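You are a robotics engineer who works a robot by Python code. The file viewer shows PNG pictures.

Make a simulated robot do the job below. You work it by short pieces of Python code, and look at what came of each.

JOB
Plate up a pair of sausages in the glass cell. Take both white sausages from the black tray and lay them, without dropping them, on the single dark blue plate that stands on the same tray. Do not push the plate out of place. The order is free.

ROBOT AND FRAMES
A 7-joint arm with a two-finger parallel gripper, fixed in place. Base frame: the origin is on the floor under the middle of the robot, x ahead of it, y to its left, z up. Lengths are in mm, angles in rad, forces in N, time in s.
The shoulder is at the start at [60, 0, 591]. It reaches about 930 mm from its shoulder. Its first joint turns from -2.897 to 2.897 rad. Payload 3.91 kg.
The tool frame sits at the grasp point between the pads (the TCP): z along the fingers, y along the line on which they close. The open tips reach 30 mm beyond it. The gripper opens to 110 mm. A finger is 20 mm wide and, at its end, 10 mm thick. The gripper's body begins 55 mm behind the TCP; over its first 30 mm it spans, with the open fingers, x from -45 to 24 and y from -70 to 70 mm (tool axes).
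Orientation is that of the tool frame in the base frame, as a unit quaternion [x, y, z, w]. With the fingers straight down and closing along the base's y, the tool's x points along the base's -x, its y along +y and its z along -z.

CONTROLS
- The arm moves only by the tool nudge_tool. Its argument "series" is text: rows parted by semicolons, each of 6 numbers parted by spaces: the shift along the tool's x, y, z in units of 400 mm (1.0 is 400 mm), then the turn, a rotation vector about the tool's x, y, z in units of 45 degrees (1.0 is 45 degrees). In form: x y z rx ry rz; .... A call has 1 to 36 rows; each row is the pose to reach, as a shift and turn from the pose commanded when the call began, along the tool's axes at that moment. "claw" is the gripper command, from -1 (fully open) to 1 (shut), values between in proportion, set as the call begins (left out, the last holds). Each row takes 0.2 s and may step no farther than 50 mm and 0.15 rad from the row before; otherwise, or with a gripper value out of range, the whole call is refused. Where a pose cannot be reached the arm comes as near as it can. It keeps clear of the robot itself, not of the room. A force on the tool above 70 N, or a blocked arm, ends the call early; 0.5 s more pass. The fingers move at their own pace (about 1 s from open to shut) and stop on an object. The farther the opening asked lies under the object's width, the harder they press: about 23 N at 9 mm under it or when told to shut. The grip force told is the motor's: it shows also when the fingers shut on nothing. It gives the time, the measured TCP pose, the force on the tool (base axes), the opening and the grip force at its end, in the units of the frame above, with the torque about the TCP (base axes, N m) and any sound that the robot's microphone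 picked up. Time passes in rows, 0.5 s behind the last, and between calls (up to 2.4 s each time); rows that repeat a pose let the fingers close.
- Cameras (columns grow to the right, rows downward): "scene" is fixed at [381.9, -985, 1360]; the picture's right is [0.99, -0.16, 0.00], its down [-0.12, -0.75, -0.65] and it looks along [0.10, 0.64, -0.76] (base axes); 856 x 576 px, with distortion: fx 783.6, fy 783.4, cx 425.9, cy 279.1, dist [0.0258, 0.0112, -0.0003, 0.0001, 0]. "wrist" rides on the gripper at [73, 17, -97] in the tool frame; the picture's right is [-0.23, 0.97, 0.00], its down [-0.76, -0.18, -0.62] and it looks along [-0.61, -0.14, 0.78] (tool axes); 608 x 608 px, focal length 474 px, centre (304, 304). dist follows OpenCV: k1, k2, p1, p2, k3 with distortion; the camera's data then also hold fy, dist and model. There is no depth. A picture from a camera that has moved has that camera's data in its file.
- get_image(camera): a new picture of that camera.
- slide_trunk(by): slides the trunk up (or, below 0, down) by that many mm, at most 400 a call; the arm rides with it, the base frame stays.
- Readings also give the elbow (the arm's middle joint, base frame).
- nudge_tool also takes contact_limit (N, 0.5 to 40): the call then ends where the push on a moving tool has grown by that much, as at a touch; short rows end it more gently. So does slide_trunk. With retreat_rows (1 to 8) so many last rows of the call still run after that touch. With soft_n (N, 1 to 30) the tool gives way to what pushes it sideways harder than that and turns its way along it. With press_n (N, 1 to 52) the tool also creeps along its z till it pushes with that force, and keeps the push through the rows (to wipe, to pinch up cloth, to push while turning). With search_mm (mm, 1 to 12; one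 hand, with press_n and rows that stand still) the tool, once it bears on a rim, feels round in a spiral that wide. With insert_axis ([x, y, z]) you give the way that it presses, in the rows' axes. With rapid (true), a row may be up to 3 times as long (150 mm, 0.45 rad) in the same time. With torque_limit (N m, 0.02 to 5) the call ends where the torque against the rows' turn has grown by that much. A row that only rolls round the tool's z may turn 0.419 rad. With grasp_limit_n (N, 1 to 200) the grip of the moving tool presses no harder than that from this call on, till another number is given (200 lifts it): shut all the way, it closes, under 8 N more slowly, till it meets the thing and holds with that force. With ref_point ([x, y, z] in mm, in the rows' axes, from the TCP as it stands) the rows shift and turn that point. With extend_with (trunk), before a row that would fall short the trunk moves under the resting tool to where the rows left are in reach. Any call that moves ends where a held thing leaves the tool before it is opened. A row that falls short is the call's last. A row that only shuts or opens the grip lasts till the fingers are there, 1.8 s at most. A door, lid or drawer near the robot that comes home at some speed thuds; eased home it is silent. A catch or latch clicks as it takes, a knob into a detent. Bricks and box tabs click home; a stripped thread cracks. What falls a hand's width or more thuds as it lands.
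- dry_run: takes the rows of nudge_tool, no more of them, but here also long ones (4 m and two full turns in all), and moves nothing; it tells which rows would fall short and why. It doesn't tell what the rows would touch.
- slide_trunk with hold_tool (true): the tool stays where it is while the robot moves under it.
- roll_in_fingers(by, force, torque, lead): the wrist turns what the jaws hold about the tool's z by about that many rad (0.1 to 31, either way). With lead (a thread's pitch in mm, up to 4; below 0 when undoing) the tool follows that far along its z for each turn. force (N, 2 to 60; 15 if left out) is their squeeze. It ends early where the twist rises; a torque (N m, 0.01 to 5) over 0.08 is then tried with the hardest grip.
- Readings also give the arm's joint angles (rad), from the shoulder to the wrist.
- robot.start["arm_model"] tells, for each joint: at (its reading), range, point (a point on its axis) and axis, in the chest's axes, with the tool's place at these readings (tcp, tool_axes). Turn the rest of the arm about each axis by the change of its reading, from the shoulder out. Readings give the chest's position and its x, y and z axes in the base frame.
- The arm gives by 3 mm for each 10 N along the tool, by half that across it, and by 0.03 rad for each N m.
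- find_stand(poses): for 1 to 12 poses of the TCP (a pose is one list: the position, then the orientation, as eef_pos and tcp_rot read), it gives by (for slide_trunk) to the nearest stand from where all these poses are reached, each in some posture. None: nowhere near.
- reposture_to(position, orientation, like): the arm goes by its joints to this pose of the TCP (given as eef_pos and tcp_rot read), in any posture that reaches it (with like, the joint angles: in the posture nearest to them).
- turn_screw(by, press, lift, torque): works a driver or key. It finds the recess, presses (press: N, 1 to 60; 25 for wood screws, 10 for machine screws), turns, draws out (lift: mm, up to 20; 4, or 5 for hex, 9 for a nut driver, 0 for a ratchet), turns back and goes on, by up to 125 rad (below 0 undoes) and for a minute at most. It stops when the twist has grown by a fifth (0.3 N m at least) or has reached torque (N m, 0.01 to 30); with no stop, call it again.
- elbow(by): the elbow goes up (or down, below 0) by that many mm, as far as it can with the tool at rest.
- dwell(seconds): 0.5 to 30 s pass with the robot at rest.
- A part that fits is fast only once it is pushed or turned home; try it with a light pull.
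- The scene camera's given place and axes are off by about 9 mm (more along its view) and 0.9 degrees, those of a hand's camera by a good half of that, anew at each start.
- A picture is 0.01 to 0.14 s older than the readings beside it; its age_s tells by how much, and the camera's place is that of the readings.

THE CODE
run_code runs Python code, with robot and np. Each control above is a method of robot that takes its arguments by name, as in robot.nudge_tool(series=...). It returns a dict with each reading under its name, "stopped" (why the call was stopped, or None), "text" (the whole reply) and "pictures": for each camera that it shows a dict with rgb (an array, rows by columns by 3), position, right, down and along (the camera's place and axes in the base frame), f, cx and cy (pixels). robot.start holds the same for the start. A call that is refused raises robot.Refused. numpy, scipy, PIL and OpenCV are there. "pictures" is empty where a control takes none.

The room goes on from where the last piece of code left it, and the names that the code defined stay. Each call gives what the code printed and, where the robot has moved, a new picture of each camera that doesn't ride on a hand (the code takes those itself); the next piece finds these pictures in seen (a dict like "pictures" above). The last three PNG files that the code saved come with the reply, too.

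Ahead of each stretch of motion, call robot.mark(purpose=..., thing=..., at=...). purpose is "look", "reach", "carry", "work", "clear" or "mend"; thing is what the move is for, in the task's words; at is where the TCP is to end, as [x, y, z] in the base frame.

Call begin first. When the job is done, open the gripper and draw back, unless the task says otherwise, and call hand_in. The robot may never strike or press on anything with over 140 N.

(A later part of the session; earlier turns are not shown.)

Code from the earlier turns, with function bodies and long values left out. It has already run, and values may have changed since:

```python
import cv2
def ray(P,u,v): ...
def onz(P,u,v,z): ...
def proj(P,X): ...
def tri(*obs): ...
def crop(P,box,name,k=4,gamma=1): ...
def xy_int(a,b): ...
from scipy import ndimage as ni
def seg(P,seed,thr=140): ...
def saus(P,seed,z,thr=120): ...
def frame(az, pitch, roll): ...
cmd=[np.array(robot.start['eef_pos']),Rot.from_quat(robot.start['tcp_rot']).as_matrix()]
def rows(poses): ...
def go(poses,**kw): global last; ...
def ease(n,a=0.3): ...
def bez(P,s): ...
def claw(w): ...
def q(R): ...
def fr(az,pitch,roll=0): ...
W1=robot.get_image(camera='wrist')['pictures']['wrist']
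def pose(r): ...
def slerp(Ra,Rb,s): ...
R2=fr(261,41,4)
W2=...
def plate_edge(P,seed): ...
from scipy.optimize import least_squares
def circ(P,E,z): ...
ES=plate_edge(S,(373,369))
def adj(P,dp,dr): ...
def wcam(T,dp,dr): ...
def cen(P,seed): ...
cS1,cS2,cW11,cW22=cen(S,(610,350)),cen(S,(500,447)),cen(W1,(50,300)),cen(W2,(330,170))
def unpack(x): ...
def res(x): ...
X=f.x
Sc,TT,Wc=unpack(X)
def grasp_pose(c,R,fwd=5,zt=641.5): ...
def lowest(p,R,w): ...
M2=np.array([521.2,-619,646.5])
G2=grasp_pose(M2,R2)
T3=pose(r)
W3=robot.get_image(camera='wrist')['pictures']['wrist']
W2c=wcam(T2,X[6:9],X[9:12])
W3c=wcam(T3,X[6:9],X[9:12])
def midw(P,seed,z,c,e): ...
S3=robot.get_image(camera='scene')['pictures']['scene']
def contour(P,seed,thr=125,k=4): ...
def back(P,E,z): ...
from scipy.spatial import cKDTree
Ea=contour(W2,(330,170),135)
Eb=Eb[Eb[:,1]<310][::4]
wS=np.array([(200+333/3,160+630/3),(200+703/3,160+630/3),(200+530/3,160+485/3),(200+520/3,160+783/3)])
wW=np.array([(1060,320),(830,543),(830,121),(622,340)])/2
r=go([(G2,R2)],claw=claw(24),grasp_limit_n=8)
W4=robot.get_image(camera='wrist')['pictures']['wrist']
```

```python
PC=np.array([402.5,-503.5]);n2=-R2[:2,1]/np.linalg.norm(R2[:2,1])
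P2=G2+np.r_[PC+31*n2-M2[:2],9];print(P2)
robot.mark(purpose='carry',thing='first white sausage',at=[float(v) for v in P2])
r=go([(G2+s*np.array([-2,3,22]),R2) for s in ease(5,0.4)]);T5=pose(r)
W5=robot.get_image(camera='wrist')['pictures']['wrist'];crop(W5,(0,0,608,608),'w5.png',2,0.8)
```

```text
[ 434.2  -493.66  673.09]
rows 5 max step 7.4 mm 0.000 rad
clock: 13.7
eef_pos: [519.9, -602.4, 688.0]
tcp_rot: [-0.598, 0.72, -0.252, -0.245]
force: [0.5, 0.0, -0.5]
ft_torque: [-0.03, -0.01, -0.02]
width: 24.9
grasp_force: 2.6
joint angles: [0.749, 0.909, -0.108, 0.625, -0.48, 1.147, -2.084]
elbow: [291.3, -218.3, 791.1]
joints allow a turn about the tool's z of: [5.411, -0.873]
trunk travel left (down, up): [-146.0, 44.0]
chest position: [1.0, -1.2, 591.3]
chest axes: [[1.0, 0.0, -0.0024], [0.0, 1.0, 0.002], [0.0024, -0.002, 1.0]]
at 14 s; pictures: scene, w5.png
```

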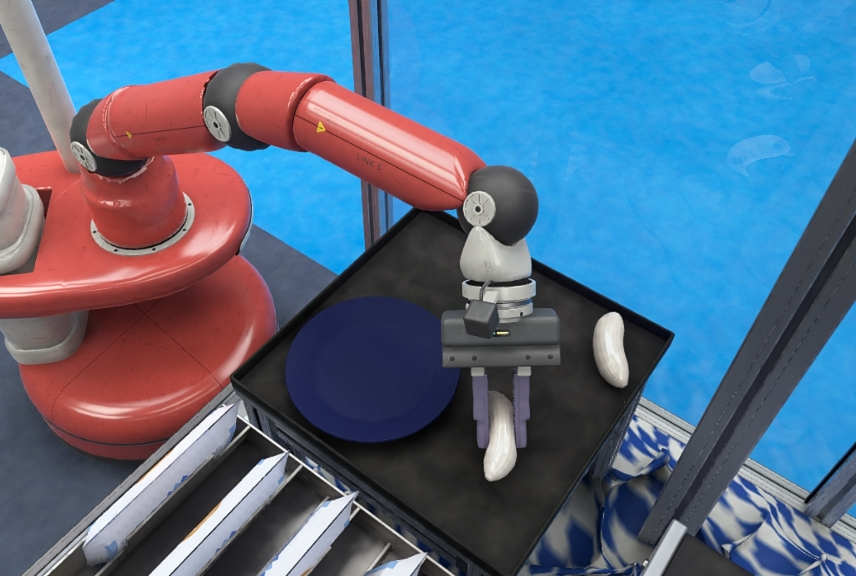

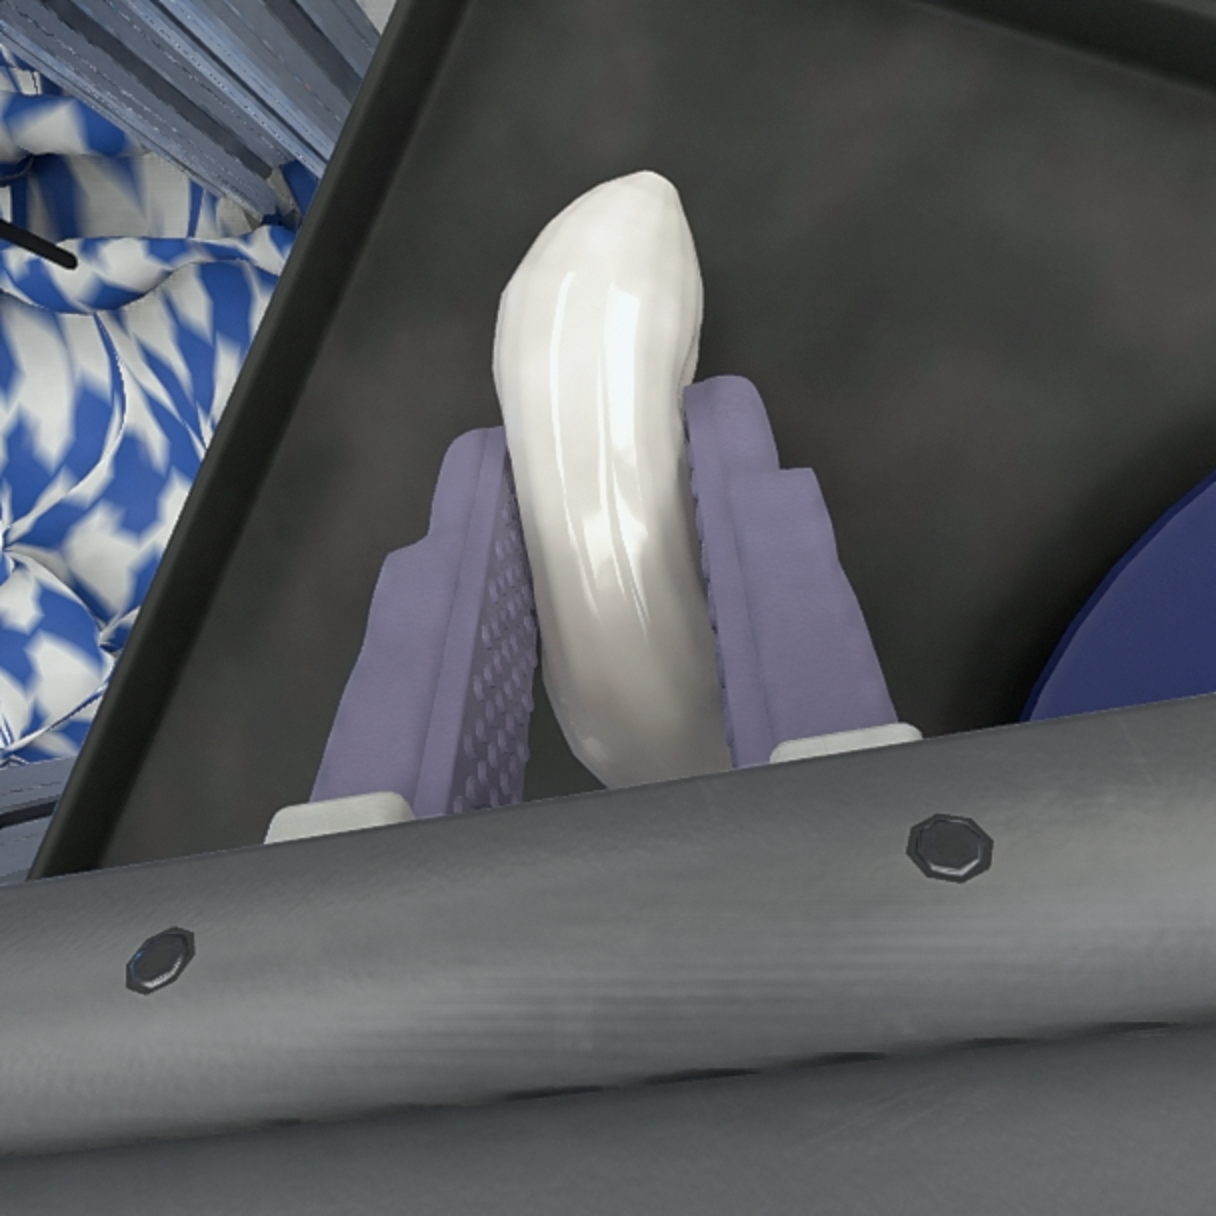

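```python
P2=G2+np.r_[PC+28*n2-M2[:2],8]
A=cmd[0].copy();B=P2+[0,0,16]
p=[(bez([A,A+[-8,10,50],B+[12,-15,50],B],s),R2) for s in ease(13,0.3)]
print(np.array([a for a,_ in p]))
t=robot.dry_run(series=rows(p))['text'];print(t)
if t.startswith('every'):
    robot.mark(purpose='carry',thing='first white sausage',at=[float(v) for v in P2])
    r=go(p);T6=pose(r)
    W6=robot.get_image(camera='wrist')['pictures']['wrist'];crop(W6,(0,0,608,608),'w6.png',2,0.8)
```

```text
[[ 519.91 -600.84  688.17]
 [ 518.37 -598.95  694.08]
 [ 514.54 -594.27  702.78]
 [ 506.92 -585.02  712.53]
 [ 496.11 -571.92  720.04]
 [ 483.73 -556.95  723.97]
 [ 470.75 -541.24  724.3 ]
 [ 458.09 -525.91  720.99]
 [ 446.69 -512.09  714.01]
 [ 438.31 -501.89  704.6 ]
 [ 433.79 -496.35  696.04]
 [ 431.78 -493.86  690.17]
 [ 431.24 -493.19  688.09]]
rows 13 max step 20.4 mm 0.000 rad
every row is in reach
rows 13 max step 20.4 mm 0.000 rad
clock: 16.8
eef_pos: [429.4, -493.7, 689.8]
tcp_rot: [-0.598, 0.72, -0.252, -0.245]
force: [-0.3, 0.0, -0.9]
ft_torque: [0.04, -0.01, 0.0]
width: 24.9
grasp_force: 2.6
joint angles: [0.62, 0.41, -0.19, 1.494, -0.627, 0.848, -1.833]
elbow: [206.3, -111.1, 920.1]
joints allow a turn about the tool's z of: [5.934, -1.222]
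trunk travel left (down, up): [-146.0, 44.0]
chest position: [0.6, -0.6, 591.3]
chest axes: [[1.0, 0.0, -0.0018], [0.0, 1.0, 0.001], [0.0018, -0.001, 1.0]]
at 17 s; pictures: scene, w6.png
```

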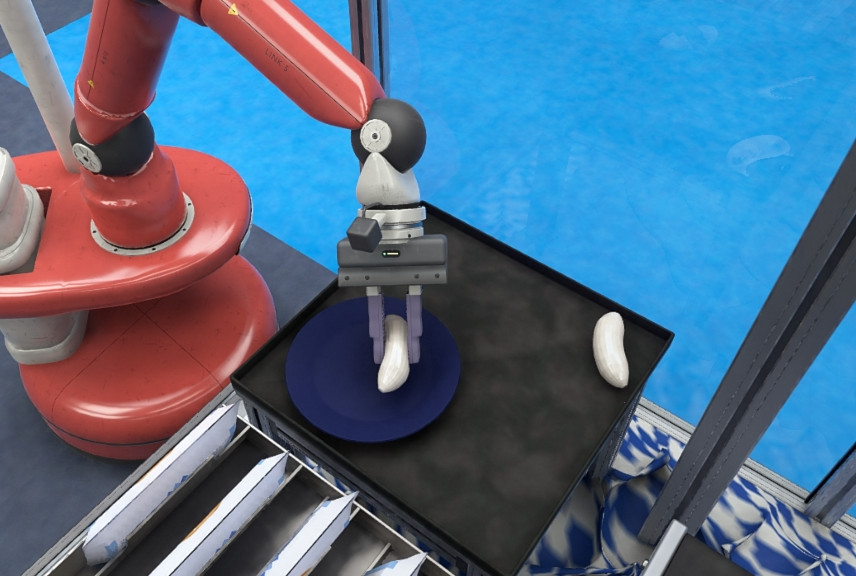

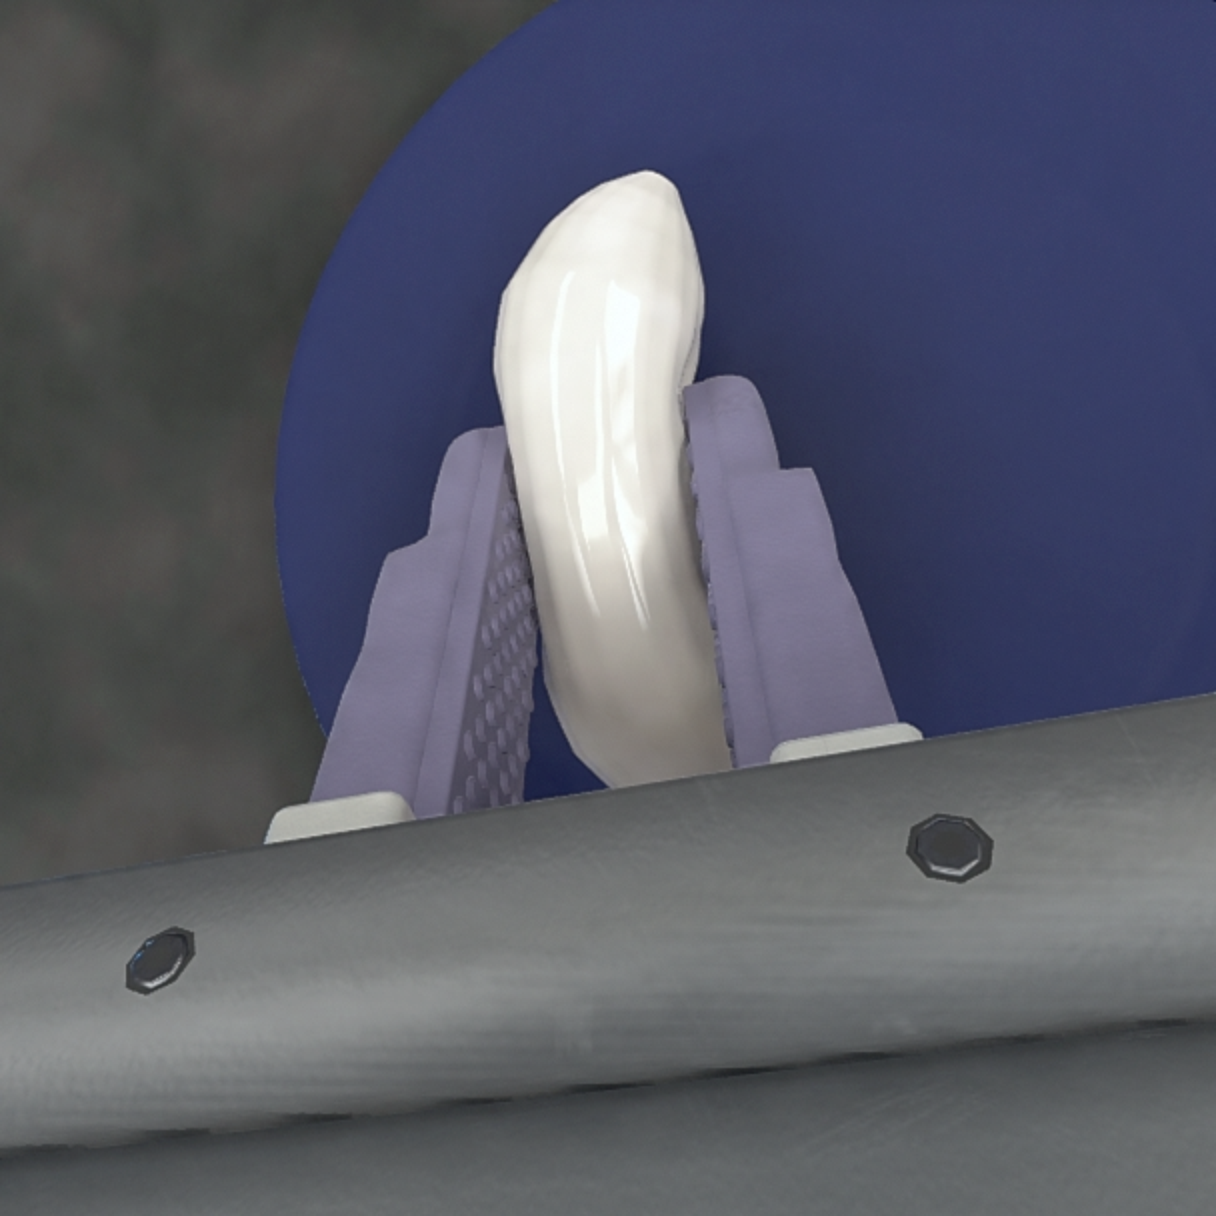

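```python
A=cmd[0].copy();B=np.array([432.5,-494.5,666.5])
robot.mark(purpose='carry',thing='first white sausage',at=[432.,-494.,670.])
r=go([(A+(B-A)*s,R2) for s in np.cumsum([4,4,3,2.5,2,2,2,2])/21.5],contact_limit=1.5);T7=pose(r)
W7=robot.get_image(camera='wrist')['pictures']['wrist'];crop(W7,(0,0,608,608),'w7.png',2,0.8)
```

```text
rows 8 max step 4.0 mm 0.000 rad
clock: 18.9
eef_pos: [431.5, -495.4, 672.7]
tcp_rot: [-0.598, 0.72, -0.252, -0.245]
force: [-0.2, -0.4, 1.6]
ft_torque: [-0.01, -0.01, -0.05]
width: 25.0
grasp_force: 2.6
joint angles: [0.613, 0.429, -0.197, 1.517, -0.641, 0.813, -1.801]
elbow: [210.8, -114.1, 914.9]
joints allow a turn about the tool's z of: [5.934, -1.222]
trunk travel left (down, up): [-147.0, 43.0]
chest position: [0.6, -0.6, 591.3]
chest axes: [[1.0, 0.0, -0.0017], [0.0, 1.0, 0.0009], [0.0017, -0.0009, 1.0]]
stopped in row 8: the force on the tool changed by as much as was asked; the commanded pose now lies on the row's line, as far along as the tool got
at 19 s; pictures: scene, w7.png
```

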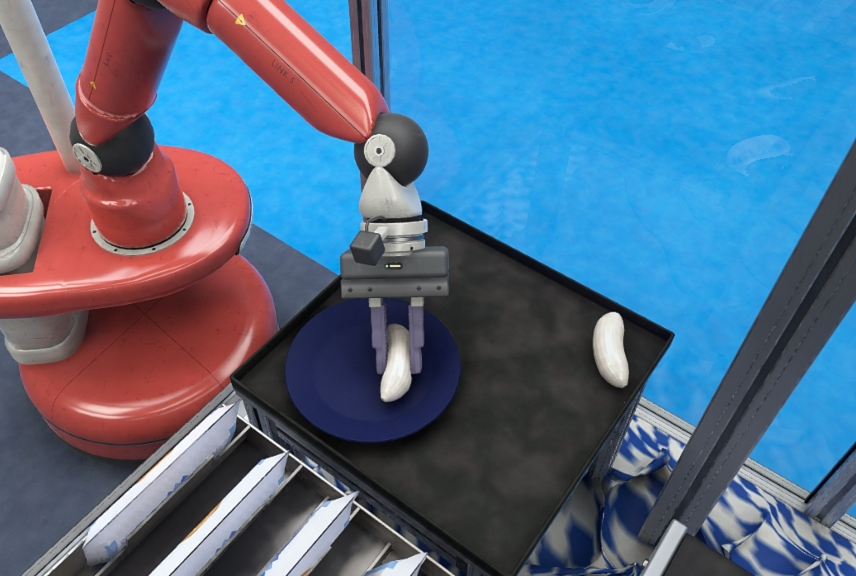

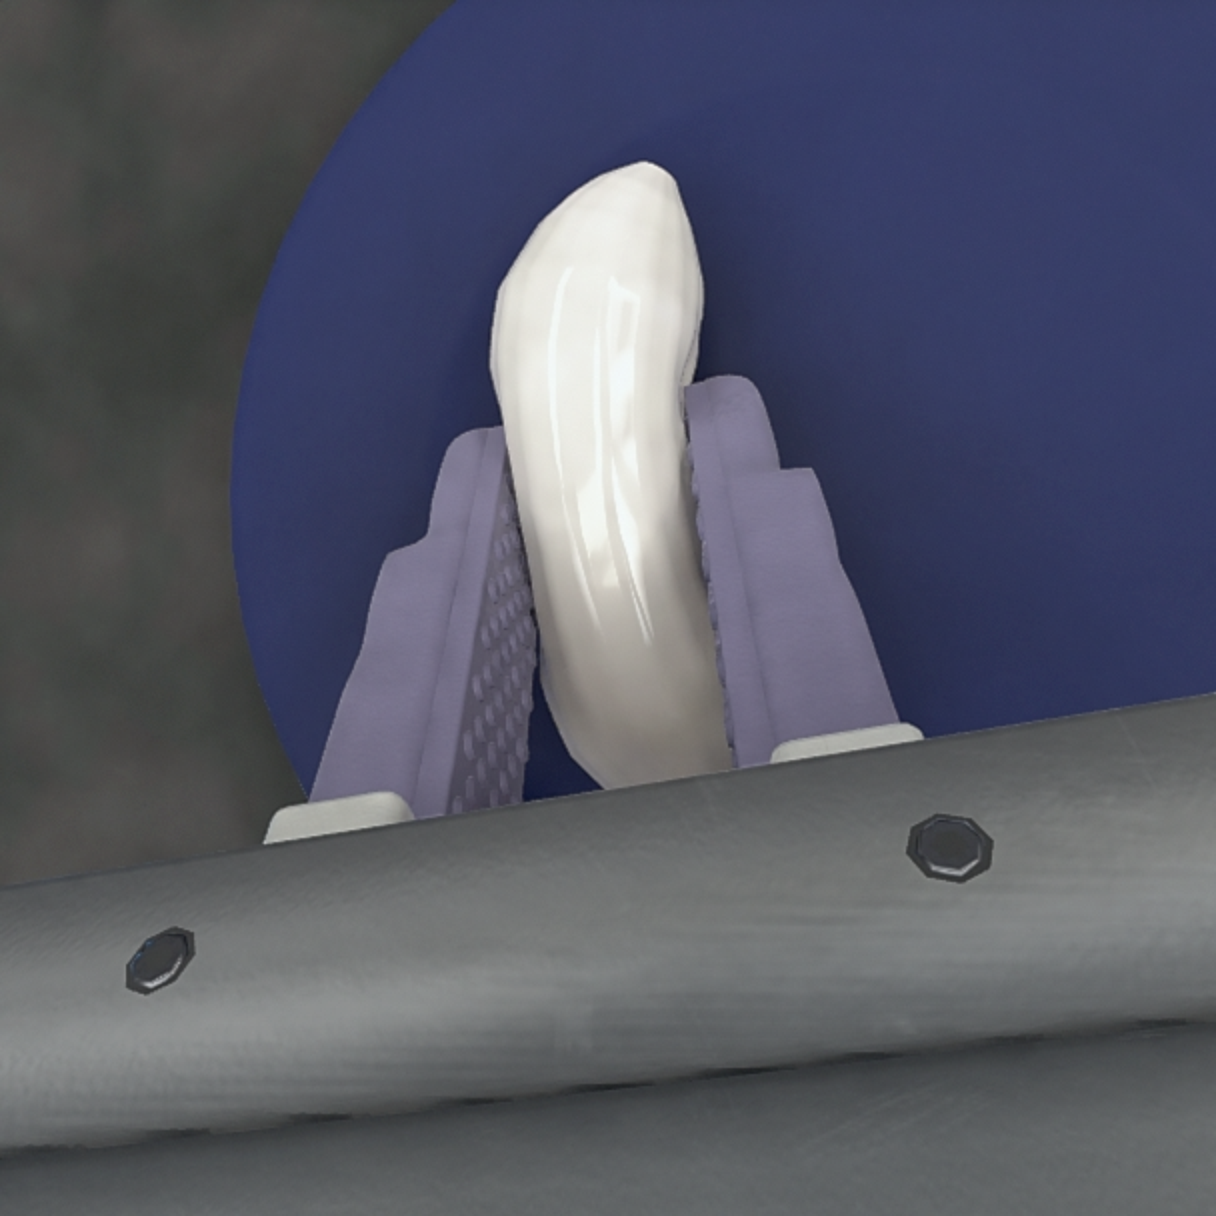

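```python
cmd[:]=[np.array([432.2,-494.2,671.]),R2]
robot.mark(purpose='clear',thing='first white sausage',at=[432.,-494.,713.])
r=go([(cmd[0].copy(),R2)],claw=claw(48))
z0=r['eef_pos'][2]
if r['width']>44:
    r=robot.slide_trunk(by=41);print(r['text']);T8=pose(r)
    cmd[0]=cmd[0]+[0,0,41]
    W8=robot.get_image(camera='wrist')['pictures']['wrist'];crop(W8,(0,0,608,608),'w8.png',2,0.8)
```

```text
rows 1 max step 0.0 mm 0.000 rad
clock: 19.4
eef_pos: [431.3, -495.8, 672.7]
tcp_rot: [-0.599, 0.72, -0.251, -0.246]
force: [0.8, 0.6, -0.1]
mean force: [-0.18, -0.34, 0.58]
ft_torque: [0.0, -0.03, -0.01]
width: 47.6
grasp_force: 0.1
joint angles: [0.614, 0.429, -0.197, 1.515, -0.641, 0.815, -1.805]
elbow: [210.7, -115.1, 916.0]
joints allow a turn about the tool's z of: [5.934, -1.222]
trunk travel left (down, up): [-147.0, 43.0]
chest position: [0.6, -0.6, 591.3]
chest axes: [[1.0, 0.0, -0.0017], [0.0, 1.0, 0.0009], [0.0017, -0.0009, 1.0]]
clock: 20.6
eef_pos: [431.4, -495.6, 714.7]
tcp_rot: [-0.599, 0.72, -0.251, -0.246]
force: [0.1, -0.2, -1.2]
ft_torque: [-0.03, 0.02, 0.02]
width: 47.6
grasp_force: 0.1
joint angles: [0.616, 0.429, -0.195, 1.515, -0.641, 0.815, -1.805]
elbow: [212.4, -115.6, 957.0]
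trunk travel left (down, up): [-188.0, 2.0]
chest position: [0.9, -0.5, 630.5]
chest axes: [[1.0, 0.0, -0.0018], [0.0, 1.0, 0.001], [0.0018, -0.001, 1.0]]
at 21 s; pictures: scene, w8.png
```

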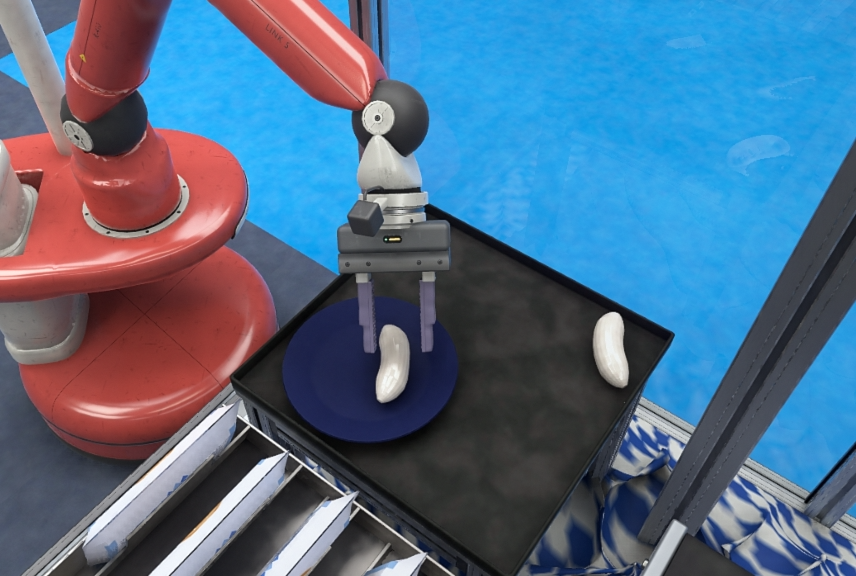

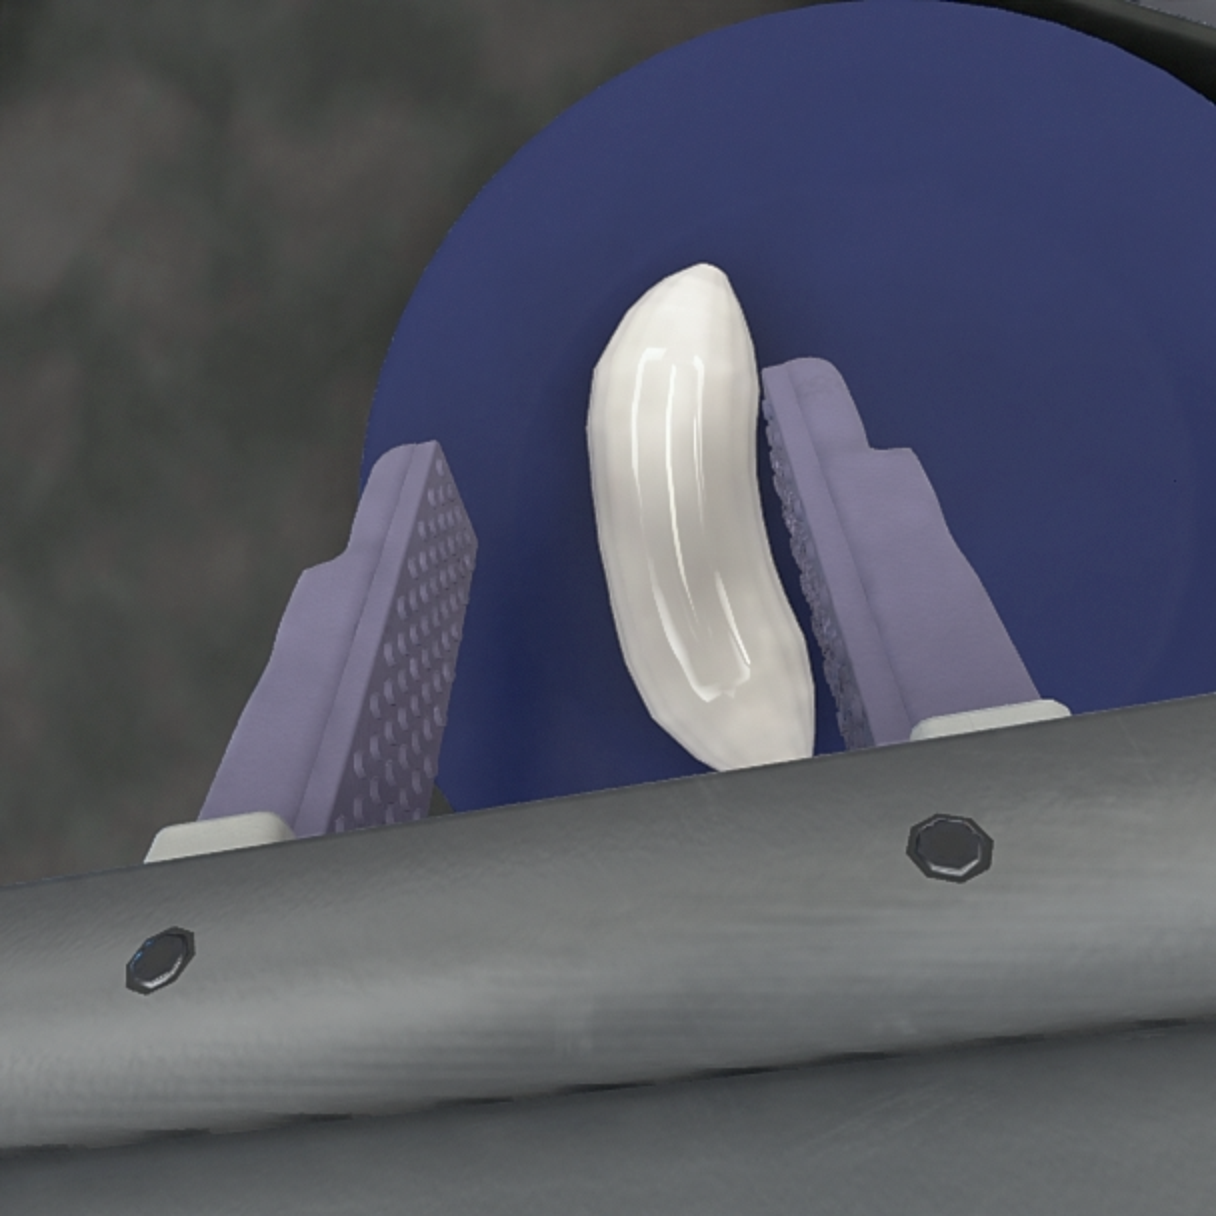

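```python
S8=seen['scene']
pc0=circ(Sc,ES+.5,650.6);pc8=circ(Sc,plate_edge(S8,(330,369))+.5,650.6);print(pc0,pc8)
W8c=wcam(T8,X[6:9],X[9:12]);W8c['rgb']=W8['rgb']
Sc8=dict(Sc);Sc8['rgb']=S8['rgb'];saus(Sc8,(394,365),654);saus(Sc8,(610,350),647)
W1c=dict(Wc[1]);W1c['rgb']=W1['rgb'];saus(W1c,(50,300),647)
tv=np.array([.695,-.719,0]);nv=np.array([.719,.695,0])
print('tray inner foot t',[onz(W3c,*p,631)@tv for p in[(205,5),(110,230),(25,425)]],'outer top t',[onz(W3c,*p,645)@tv for p in[(160,5),(0,395)]])
print('corner',onz(Sc,674,334,645),onz(Sc,674,334,645)@nv)
M1=np.array([663.2,-514.6,646.5])
for az,pi,ro in[(268,45,8),(270,45,6),(272,45,5),(272,43,6)]:
    R1=fr(az,pi,ro);G1=grasp_pose(M1,R1,fwd=4,zt=645);H1=G1+[-8,42,48]
    print(az,pi,ro,G1,lowest(G1,R1,56),[np.linalg.norm(g-205*R1[:,2]-[60,0,631]) for g in(G1,H1)])
    print([( round((G1+R1@[a,-38,30])@tv),round((G1+R1@[a,-38,30])[2])) for a in(10,-10)])
    print(robot.dry_run(series=rows([(H1,R1),(G1,R1),(G1+[-6,5,25],R1)]))['text'])
```

```text
[ 402.76 -503.07   94.03] [ 399.91 -502.91   93.89]
c [ 423.02 -505.98] az 79.57207245546867 len -48.348197287417946 50.425687815401396
   -45 -12.7 3.0
   -30 -14.9 14.6
   -15 -14.9 17.0
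   0 -12.0 17.3
   15 -13.1 16.5
   30 -16.5 14.5
   45 -14.2 7.0
c [ 665.43 -513.9 ] az 77.94661242552179 len -48.335023347400124 50.626299386606526
   -45 -2.4 12.5
   -30 -14.0 16.1
   -15 -18.3 15.4
   0 -19.4 13.6
   15 -17.5 13.9
   30 -15.3 16.3
   45 -6.3 15.3
c [ 667.34 -515.62] az 77.1869557566043 len -49.50091284013327 49.813890528499186
   -45 -7.5 13.6
   -30 -16.3 18.6
   -15 -19.4 16.9
   0 -20.0 16.1
   15 -19.3 17.2
   30 -16.0 18.0
   45 -7.1 13.7
tray inner foot t [np.float64(881.6223641017064), np.float64(880.0760202962824), np.float64(879.6386068154123)] outer top t [np.float64(886.412097980372), np.float64(883.2754285789179)]
corner [ 742.17 -504.    645.  ] 183.3451282494793
268 45 8 [ 661.06 -497.3   666.01] 632.7091694975209 [np.float64(706.3577049066614), np.float64(693.7533631822804)]
[(865, 657), (857, 643)]
rows 3 max step 224.3 mm 0.151 rad
every row is in reach
270 45 6 [ 661.14 -497.39  666.1 ] 633.9955866332951 [np.float64(706.9109050210054), np.float64(694.322724333026)]
[(865, 656), (856, 642)]
rows 3 max step 224.3 mm 0.170 rad
every row is in reach
272 45 5 [ 660.88 -497.46  666.13] 634.6439215115614 [np.float64(704.9703301570623), np.float64(692.3620058265471)]
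[(864, 655), (854, 641)]
rows 3 max step 224.1 mm 0.200 rad
every row is in reach
272 43 6 [ 660.49 -498.22  666.82] 634.245295378955 [np.float64(706.7207703735976), np.float64(694.1902150863923)]
[(864, 656), (854, 642)]
rows 3 max step 223.6 mm 0.195 rad
every row is in reach
at 21 s; pictures: scene
```

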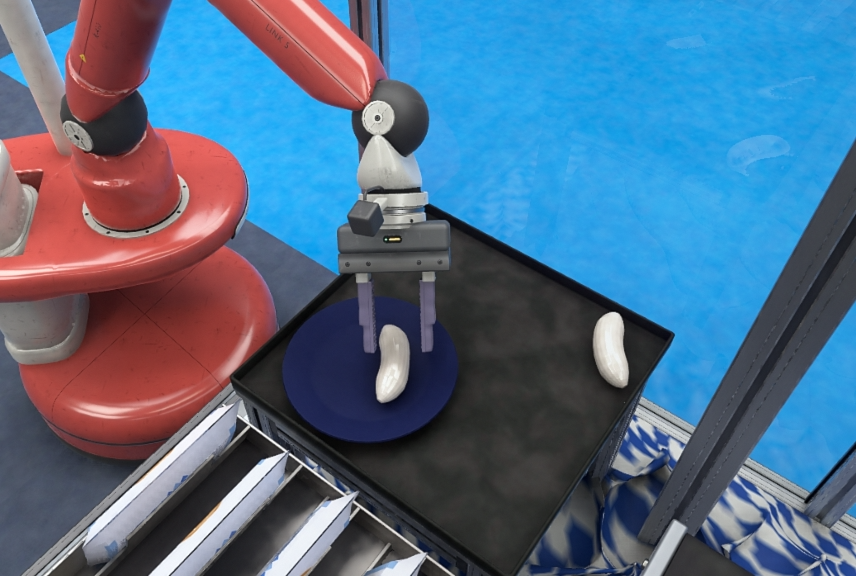

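```python
R1=fr(269,45,7);G1=grasp_pose(M1,R1,fwd=3,zt=645.5);H1=G1+[-2,38,48]
A=cmd[0].copy();Ra=cmd[1].copy()
p=[(bez([A,A+[30,12,45],H1+[-45,12,35],H1],s),slerp(Ra,R1,s*1.15)) for s in ease(12,0.3)]
t=robot.dry_run(series=rows(p+[(G1,R1)]))['text'];print(t)
if t.startswith('every'):
    robot.mark(purpose='reach',thing='second white sausage',at=[float(v) for v in G1])
    r=go(p,claw=claw(58));T9=pose(r);print(H1,q(R1))
    W9=robot.get_image(camera='wrist')['pictures']['wrist'];crop(W9,(0,0,608,608),'w9.png',2,0.8)
```

```text
rows 13 max step 61.3 mm 0.022 rad
every row is in reach
rows 12 max step 34.1 mm 0.022 rad
clock: 23.3
eef_pos: [659.6, -461.6, 714.5]
tcp_rot: [-0.629, 0.676, -0.307, -0.233]
force: [1.1, 0.3, -0.1]
ft_torque: [-0.01, 0.02, -0.01]
width: 57.5
grasp_force: 0.0
joint angles: [0.457, 0.892, -0.106, 0.719, -0.614, 1.107, -1.841]
elbow: [341.0, -143.2, 837.2]
joints allow a turn about the tool's z of: [5.236, -1.222]
trunk travel left (down, up): [-188.0, 2.0]
chest position: [1.6, -0.1, 631.8]
chest axes: [[1.0, 0.0, -0.0032], [0.0, 1.0, 0.001], [0.0032, -0.001, 1.0]]
[ 659.06 -458.35  714.56] [np.float64(-0.6296847557219729), np.float64(0.6741032307031724), np.float64(-0.30795445927645915), np.float64(-0.23290769368710992)]
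at 23 s; pictures: scene, w9.png
```

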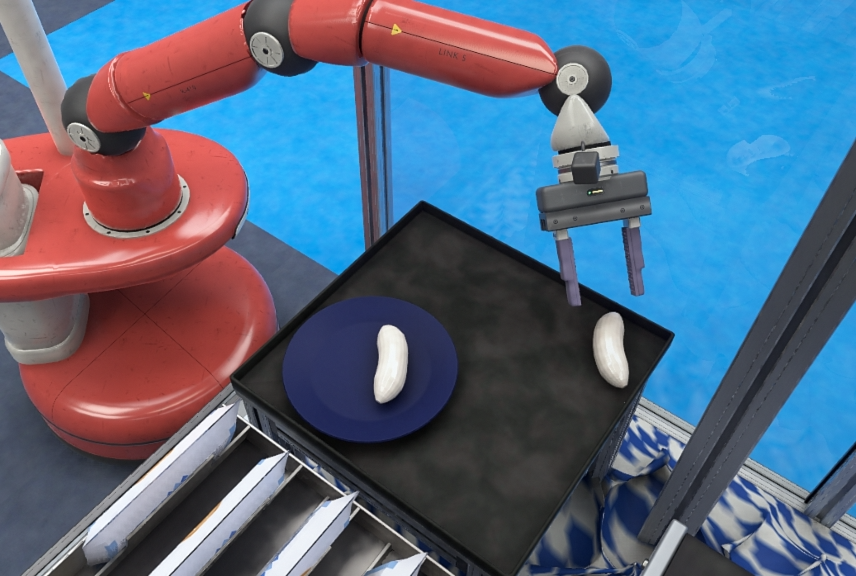

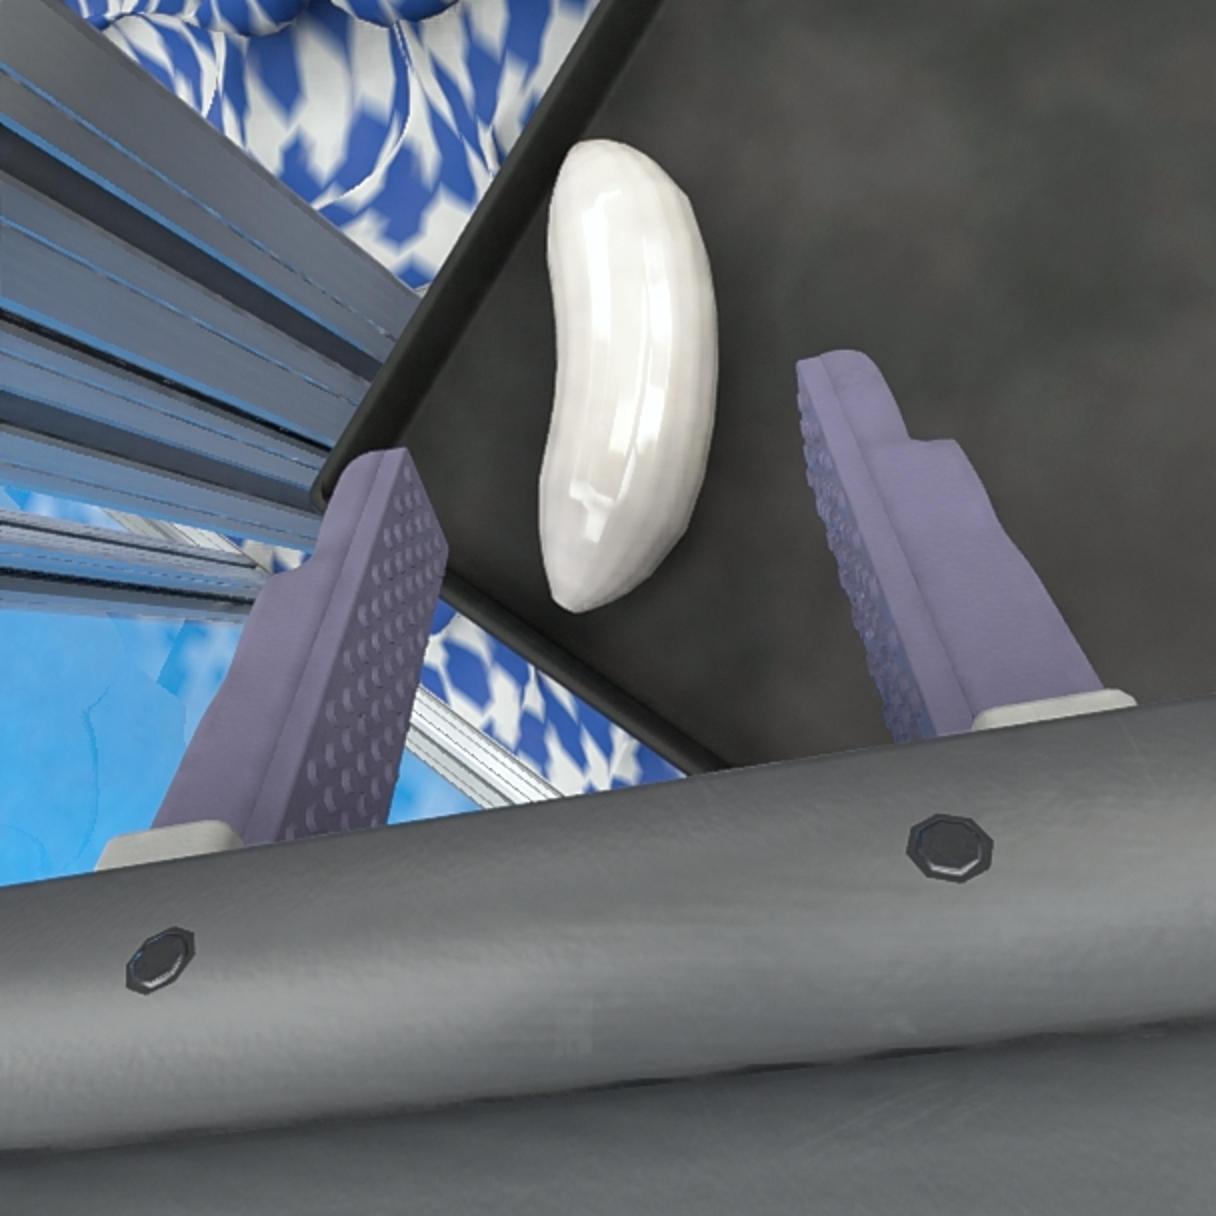

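```python
W9c=wcam(T9,X[6:9],X[9:12]);W9c['rgb']=W9['rgb']
c,e=saus(W9c,(315,180),647);ct=tri((W9c,*cen(W9,(315,180))),(Sc,*cS1));print(ct)
M1n=np.r_[c-2.8*np.array([e[1],-e[0]]),646.5];print(M1n)
off=T9[0]-cmd[0];off[2]=0
if np.linalg.norm(M1n-M1)<7 and abs(ct[0][2]-647)<4:
    G1=grasp_pose(M1n,R1,fwd=5,zt=645)-off;print(G1)
    p=[(bez([cmd[0],G1+[0,8,28],G1],s),R1) for s in ease(11,0.15)]
    robot.mark(purpose='reach',thing='second white sausage',at=[float(v) for v in G1])
    r=go(p,contact_limit=3);T10=pose(r)
    W10=robot.get_image(camera='wrist')['pictures']['wrist'];crop(W10,(0,0,608,608),'w10.png',2,0.8)
```

```text
c [ 666.6  -515.88] az 75.81101863459085 len -47.987845359339275 50.80250954534541
   -45 -3.3 15.0
   -30 -14.1 17.3
   -15 -18.4 15.6
   0 -19.1 13.7
   15 -18.1 15.0
   30 -12.7 15.6
   45 -2.8 13.4
(array([ 665.81, -515.22,  647.11]), [0.5, 0.5])
[ 663.88 -515.2   646.5 ]
[ 661.22 -495.69  666.06]
rows 11 max step 7.1 mm 0.000 rad
clock: 26.4
eef_pos: [660.8, -495.7, 669.5]
tcp_rot: [-0.629, 0.674, -0.309, -0.233]
force: [-1.4, 0.2, 0.7]
ft_torque: [-0.01, -0.01, 0.04]
width: 57.5
grasp_force: 0.0
joint angles: [0.506, 0.981, -0.108, 0.684, -0.611, 1.037, -1.843]
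elbow: [349.1, -166.0, 808.0]
joints allow a turn about the tool's z of: [5.236, -1.222]
trunk travel left (down, up): [-188.0, 2.0]
chest position: [1.6, -0.3, 631.8]
chest axes: [[1.0, 0.0, -0.0032], [0.0, 1.0, 0.0012], [0.0032, -0.0012, 1.0]]
at 26 s; pictures: scene, w10.png
```

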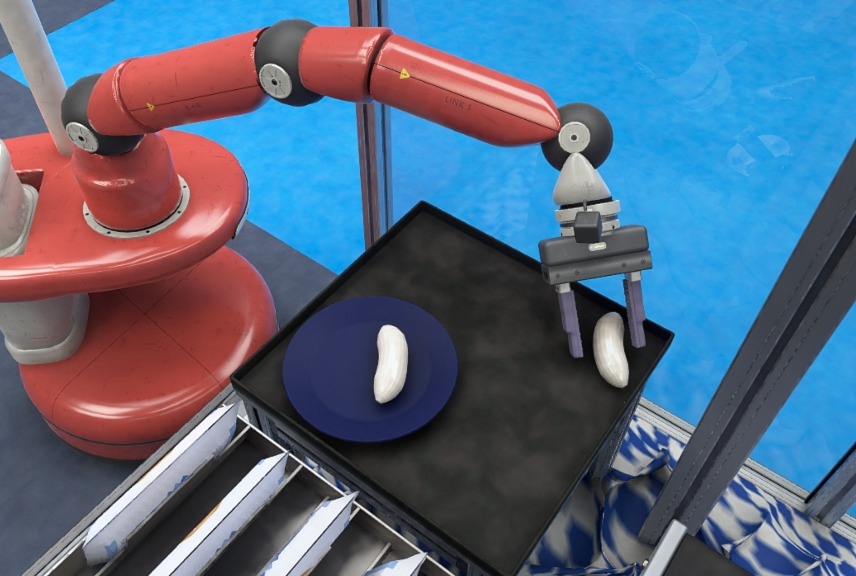

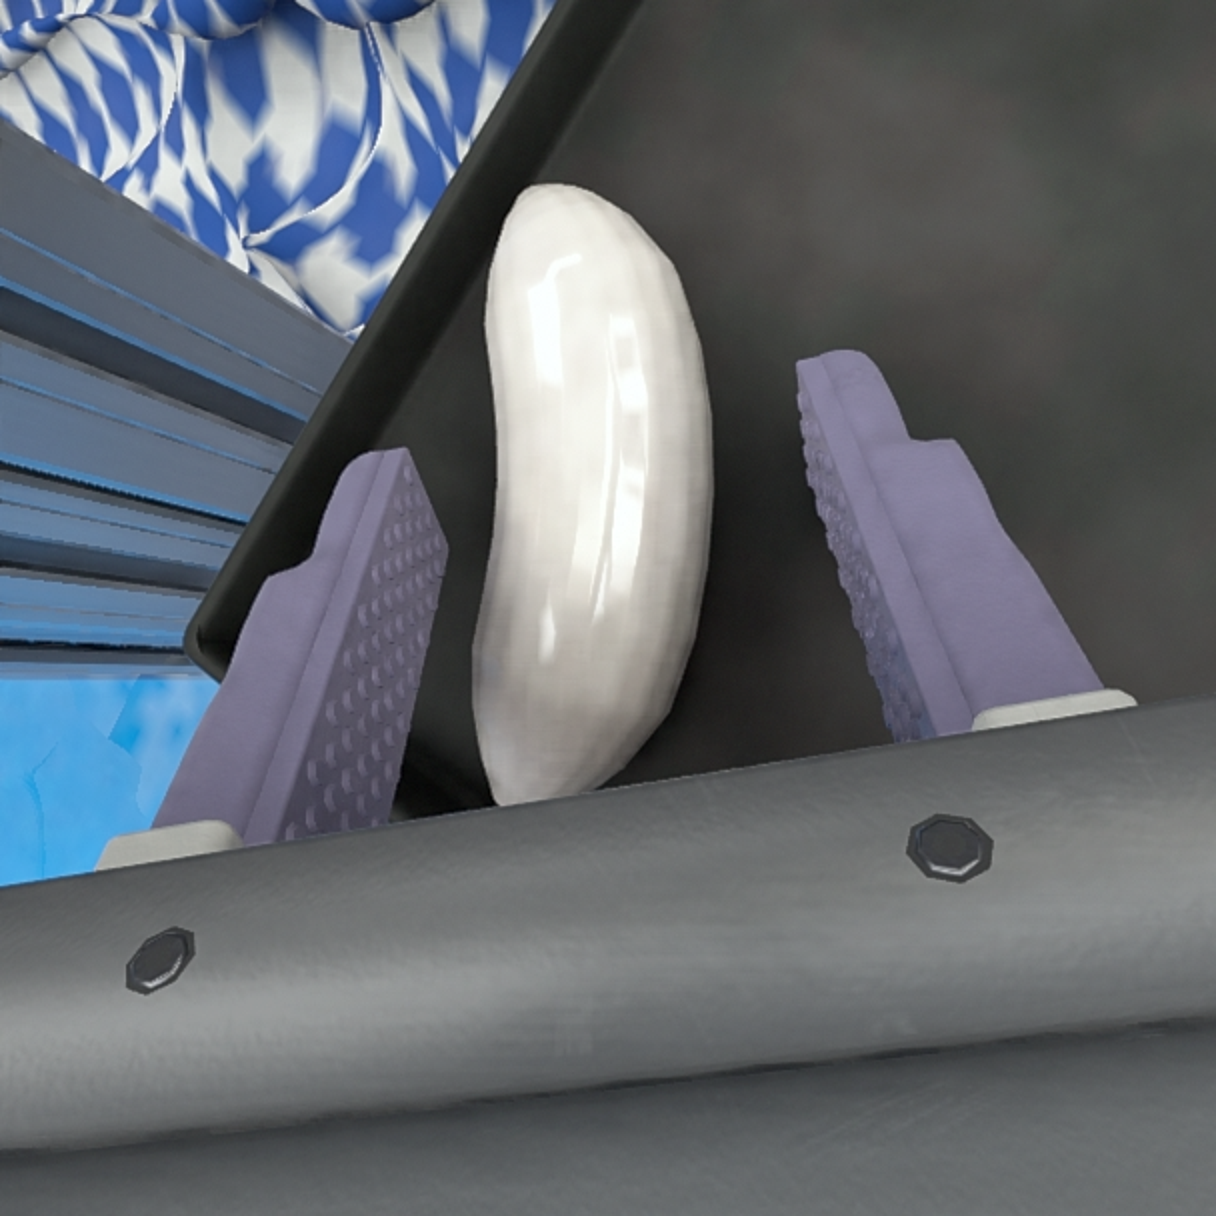

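```python
print(robot.get_image(camera='wrist')['text'])
G1b=G1+[0.5,-2.5,-2.8]
robot.mark(purpose='reach',thing='second white sausage',at=[float(v) for v in G1b])
r=go([(G1b,R1)]*3,claw=claw(23.5),grasp_limit_n=6);T11=pose(r)
W11=robot.get_image(camera='wrist')['pictures']['wrist'];crop(W11,(0,0,608,608),'w11.png',2,0.8)
```

```text
taken
rows 3 max step 3.8 mm 0.000 rad
clock: 27.8
eef_pos: [661.2, -501.0, 665.0]
tcp_rot: [-0.629, 0.676, -0.307, -0.232]
force: [0.2, 0.1, 0.2]
mean force: [0.13, 0.6, 0.38]
ft_torque: [0.02, -0.01, 0.01]
width: 37.1
grasp_force: 0.0
joint angles: [0.513, 1.0, -0.103, 0.651, -0.606, 1.045, -1.854]
elbow: [350.9, -167.1, 804.4]
joints allow a turn about the tool's z of: [5.236, -1.222]
trunk travel left (down, up): [-188.0, 2.0]
chest position: [1.6, -0.3, 631.8]
chest axes: [[1.0, 0.0, -0.0031], [0.0, 1.0, 0.0012], [0.0031, -0.0012, 1.0]]
at 28 s; pictures: scene, w11.png
```

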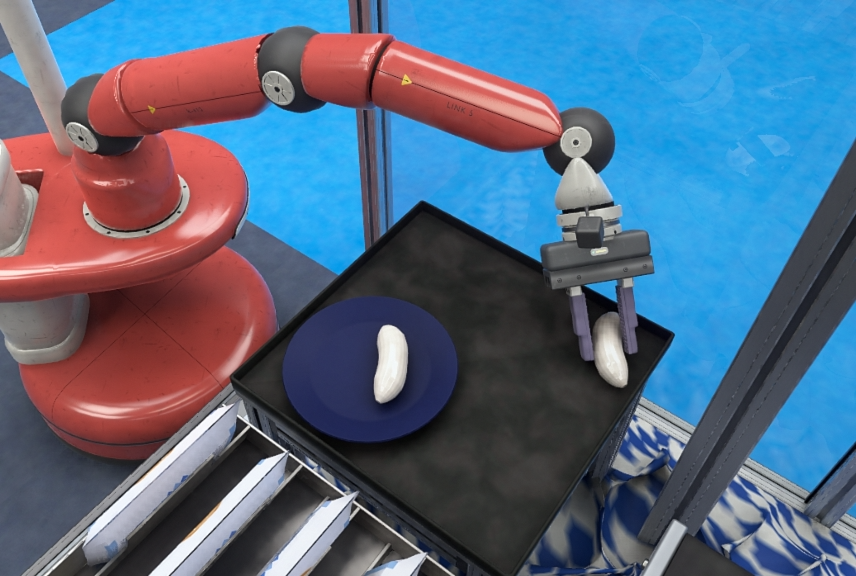

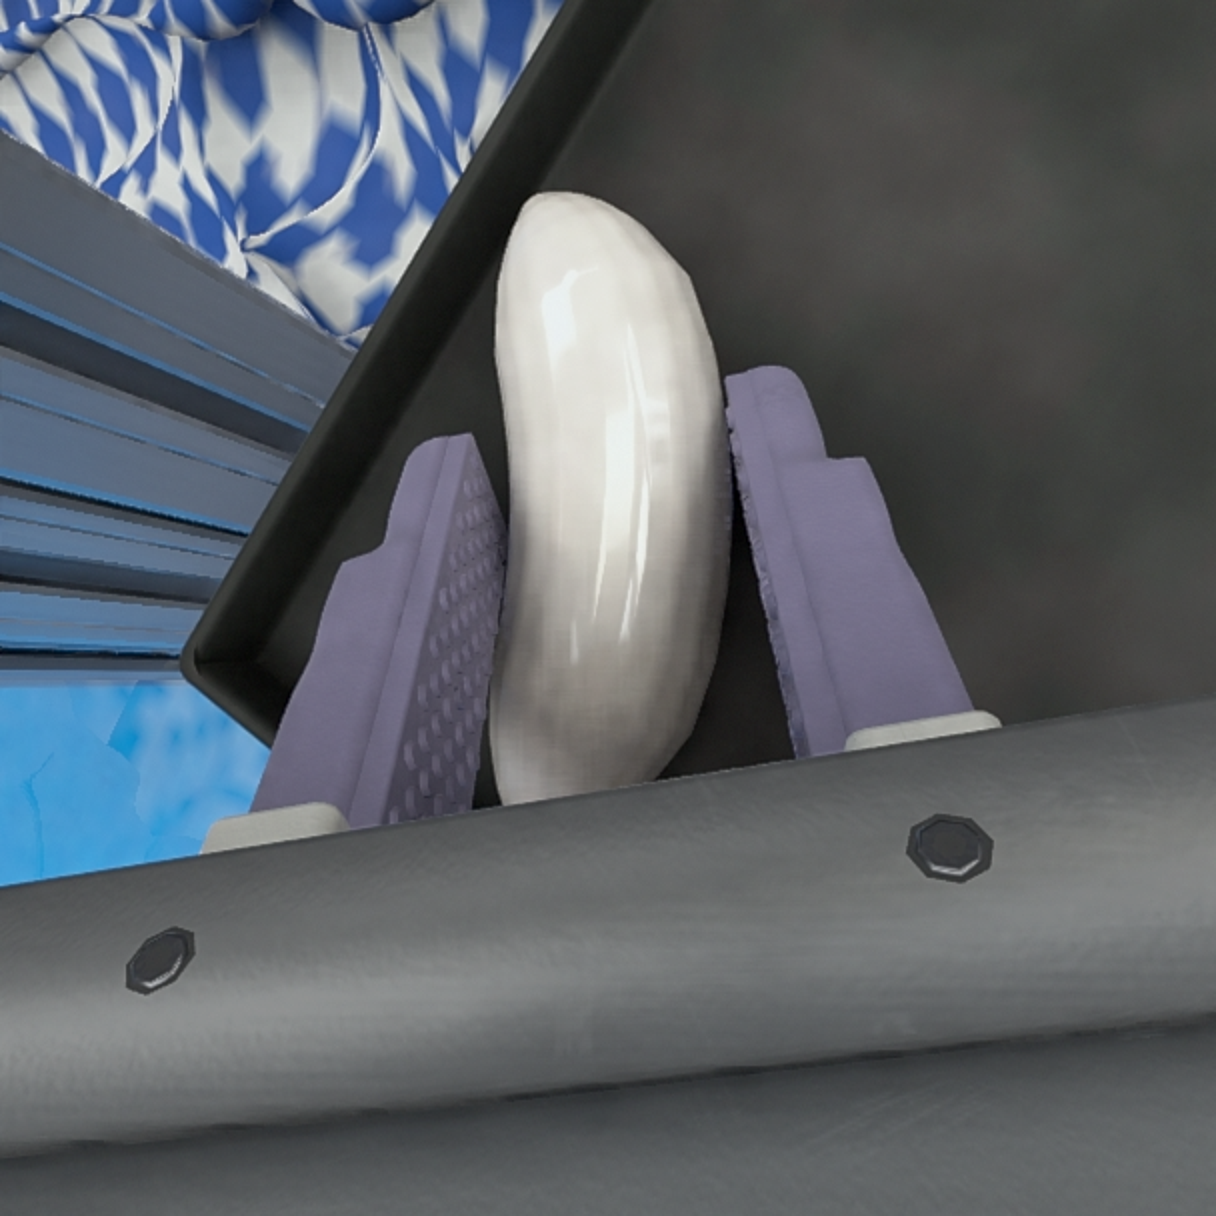

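```python
r=robot.dwell(seconds=0.8);print(r['text']);T11=pose(r)
W11=robot.get_image(camera='wrist')['pictures']['wrist'];crop(W11,(0,0,608,608),'w11.png',2,0.8)
```

```text
clock: 28.7
eef_pos: [661.4, -500.8, 664.9]
tcp_rot: [-0.632, 0.673, -0.306, -0.233]
force: [0.6, -0.5, 0.2]
mean force: [0.14, 0.09, 0.3]
ft_torque: [0.03, 0.01, -0.02]
width: 27.6
grasp_force: 2.6
joint angles: [0.513, 1.0, -0.103, 0.654, -0.607, 1.042, -1.861]
elbow: [350.1, -166.1, 802.7]
trunk travel left (down, up): [-188.0, 2.0]
chest position: [1.5, -0.2, 631.8]
chest axes: [[1.0, 0.0, -0.003], [0.0, 1.0, 0.0012], [0.003, -0.0012, 1.0]]
at 29 s; pictures: scene, w11.png
```

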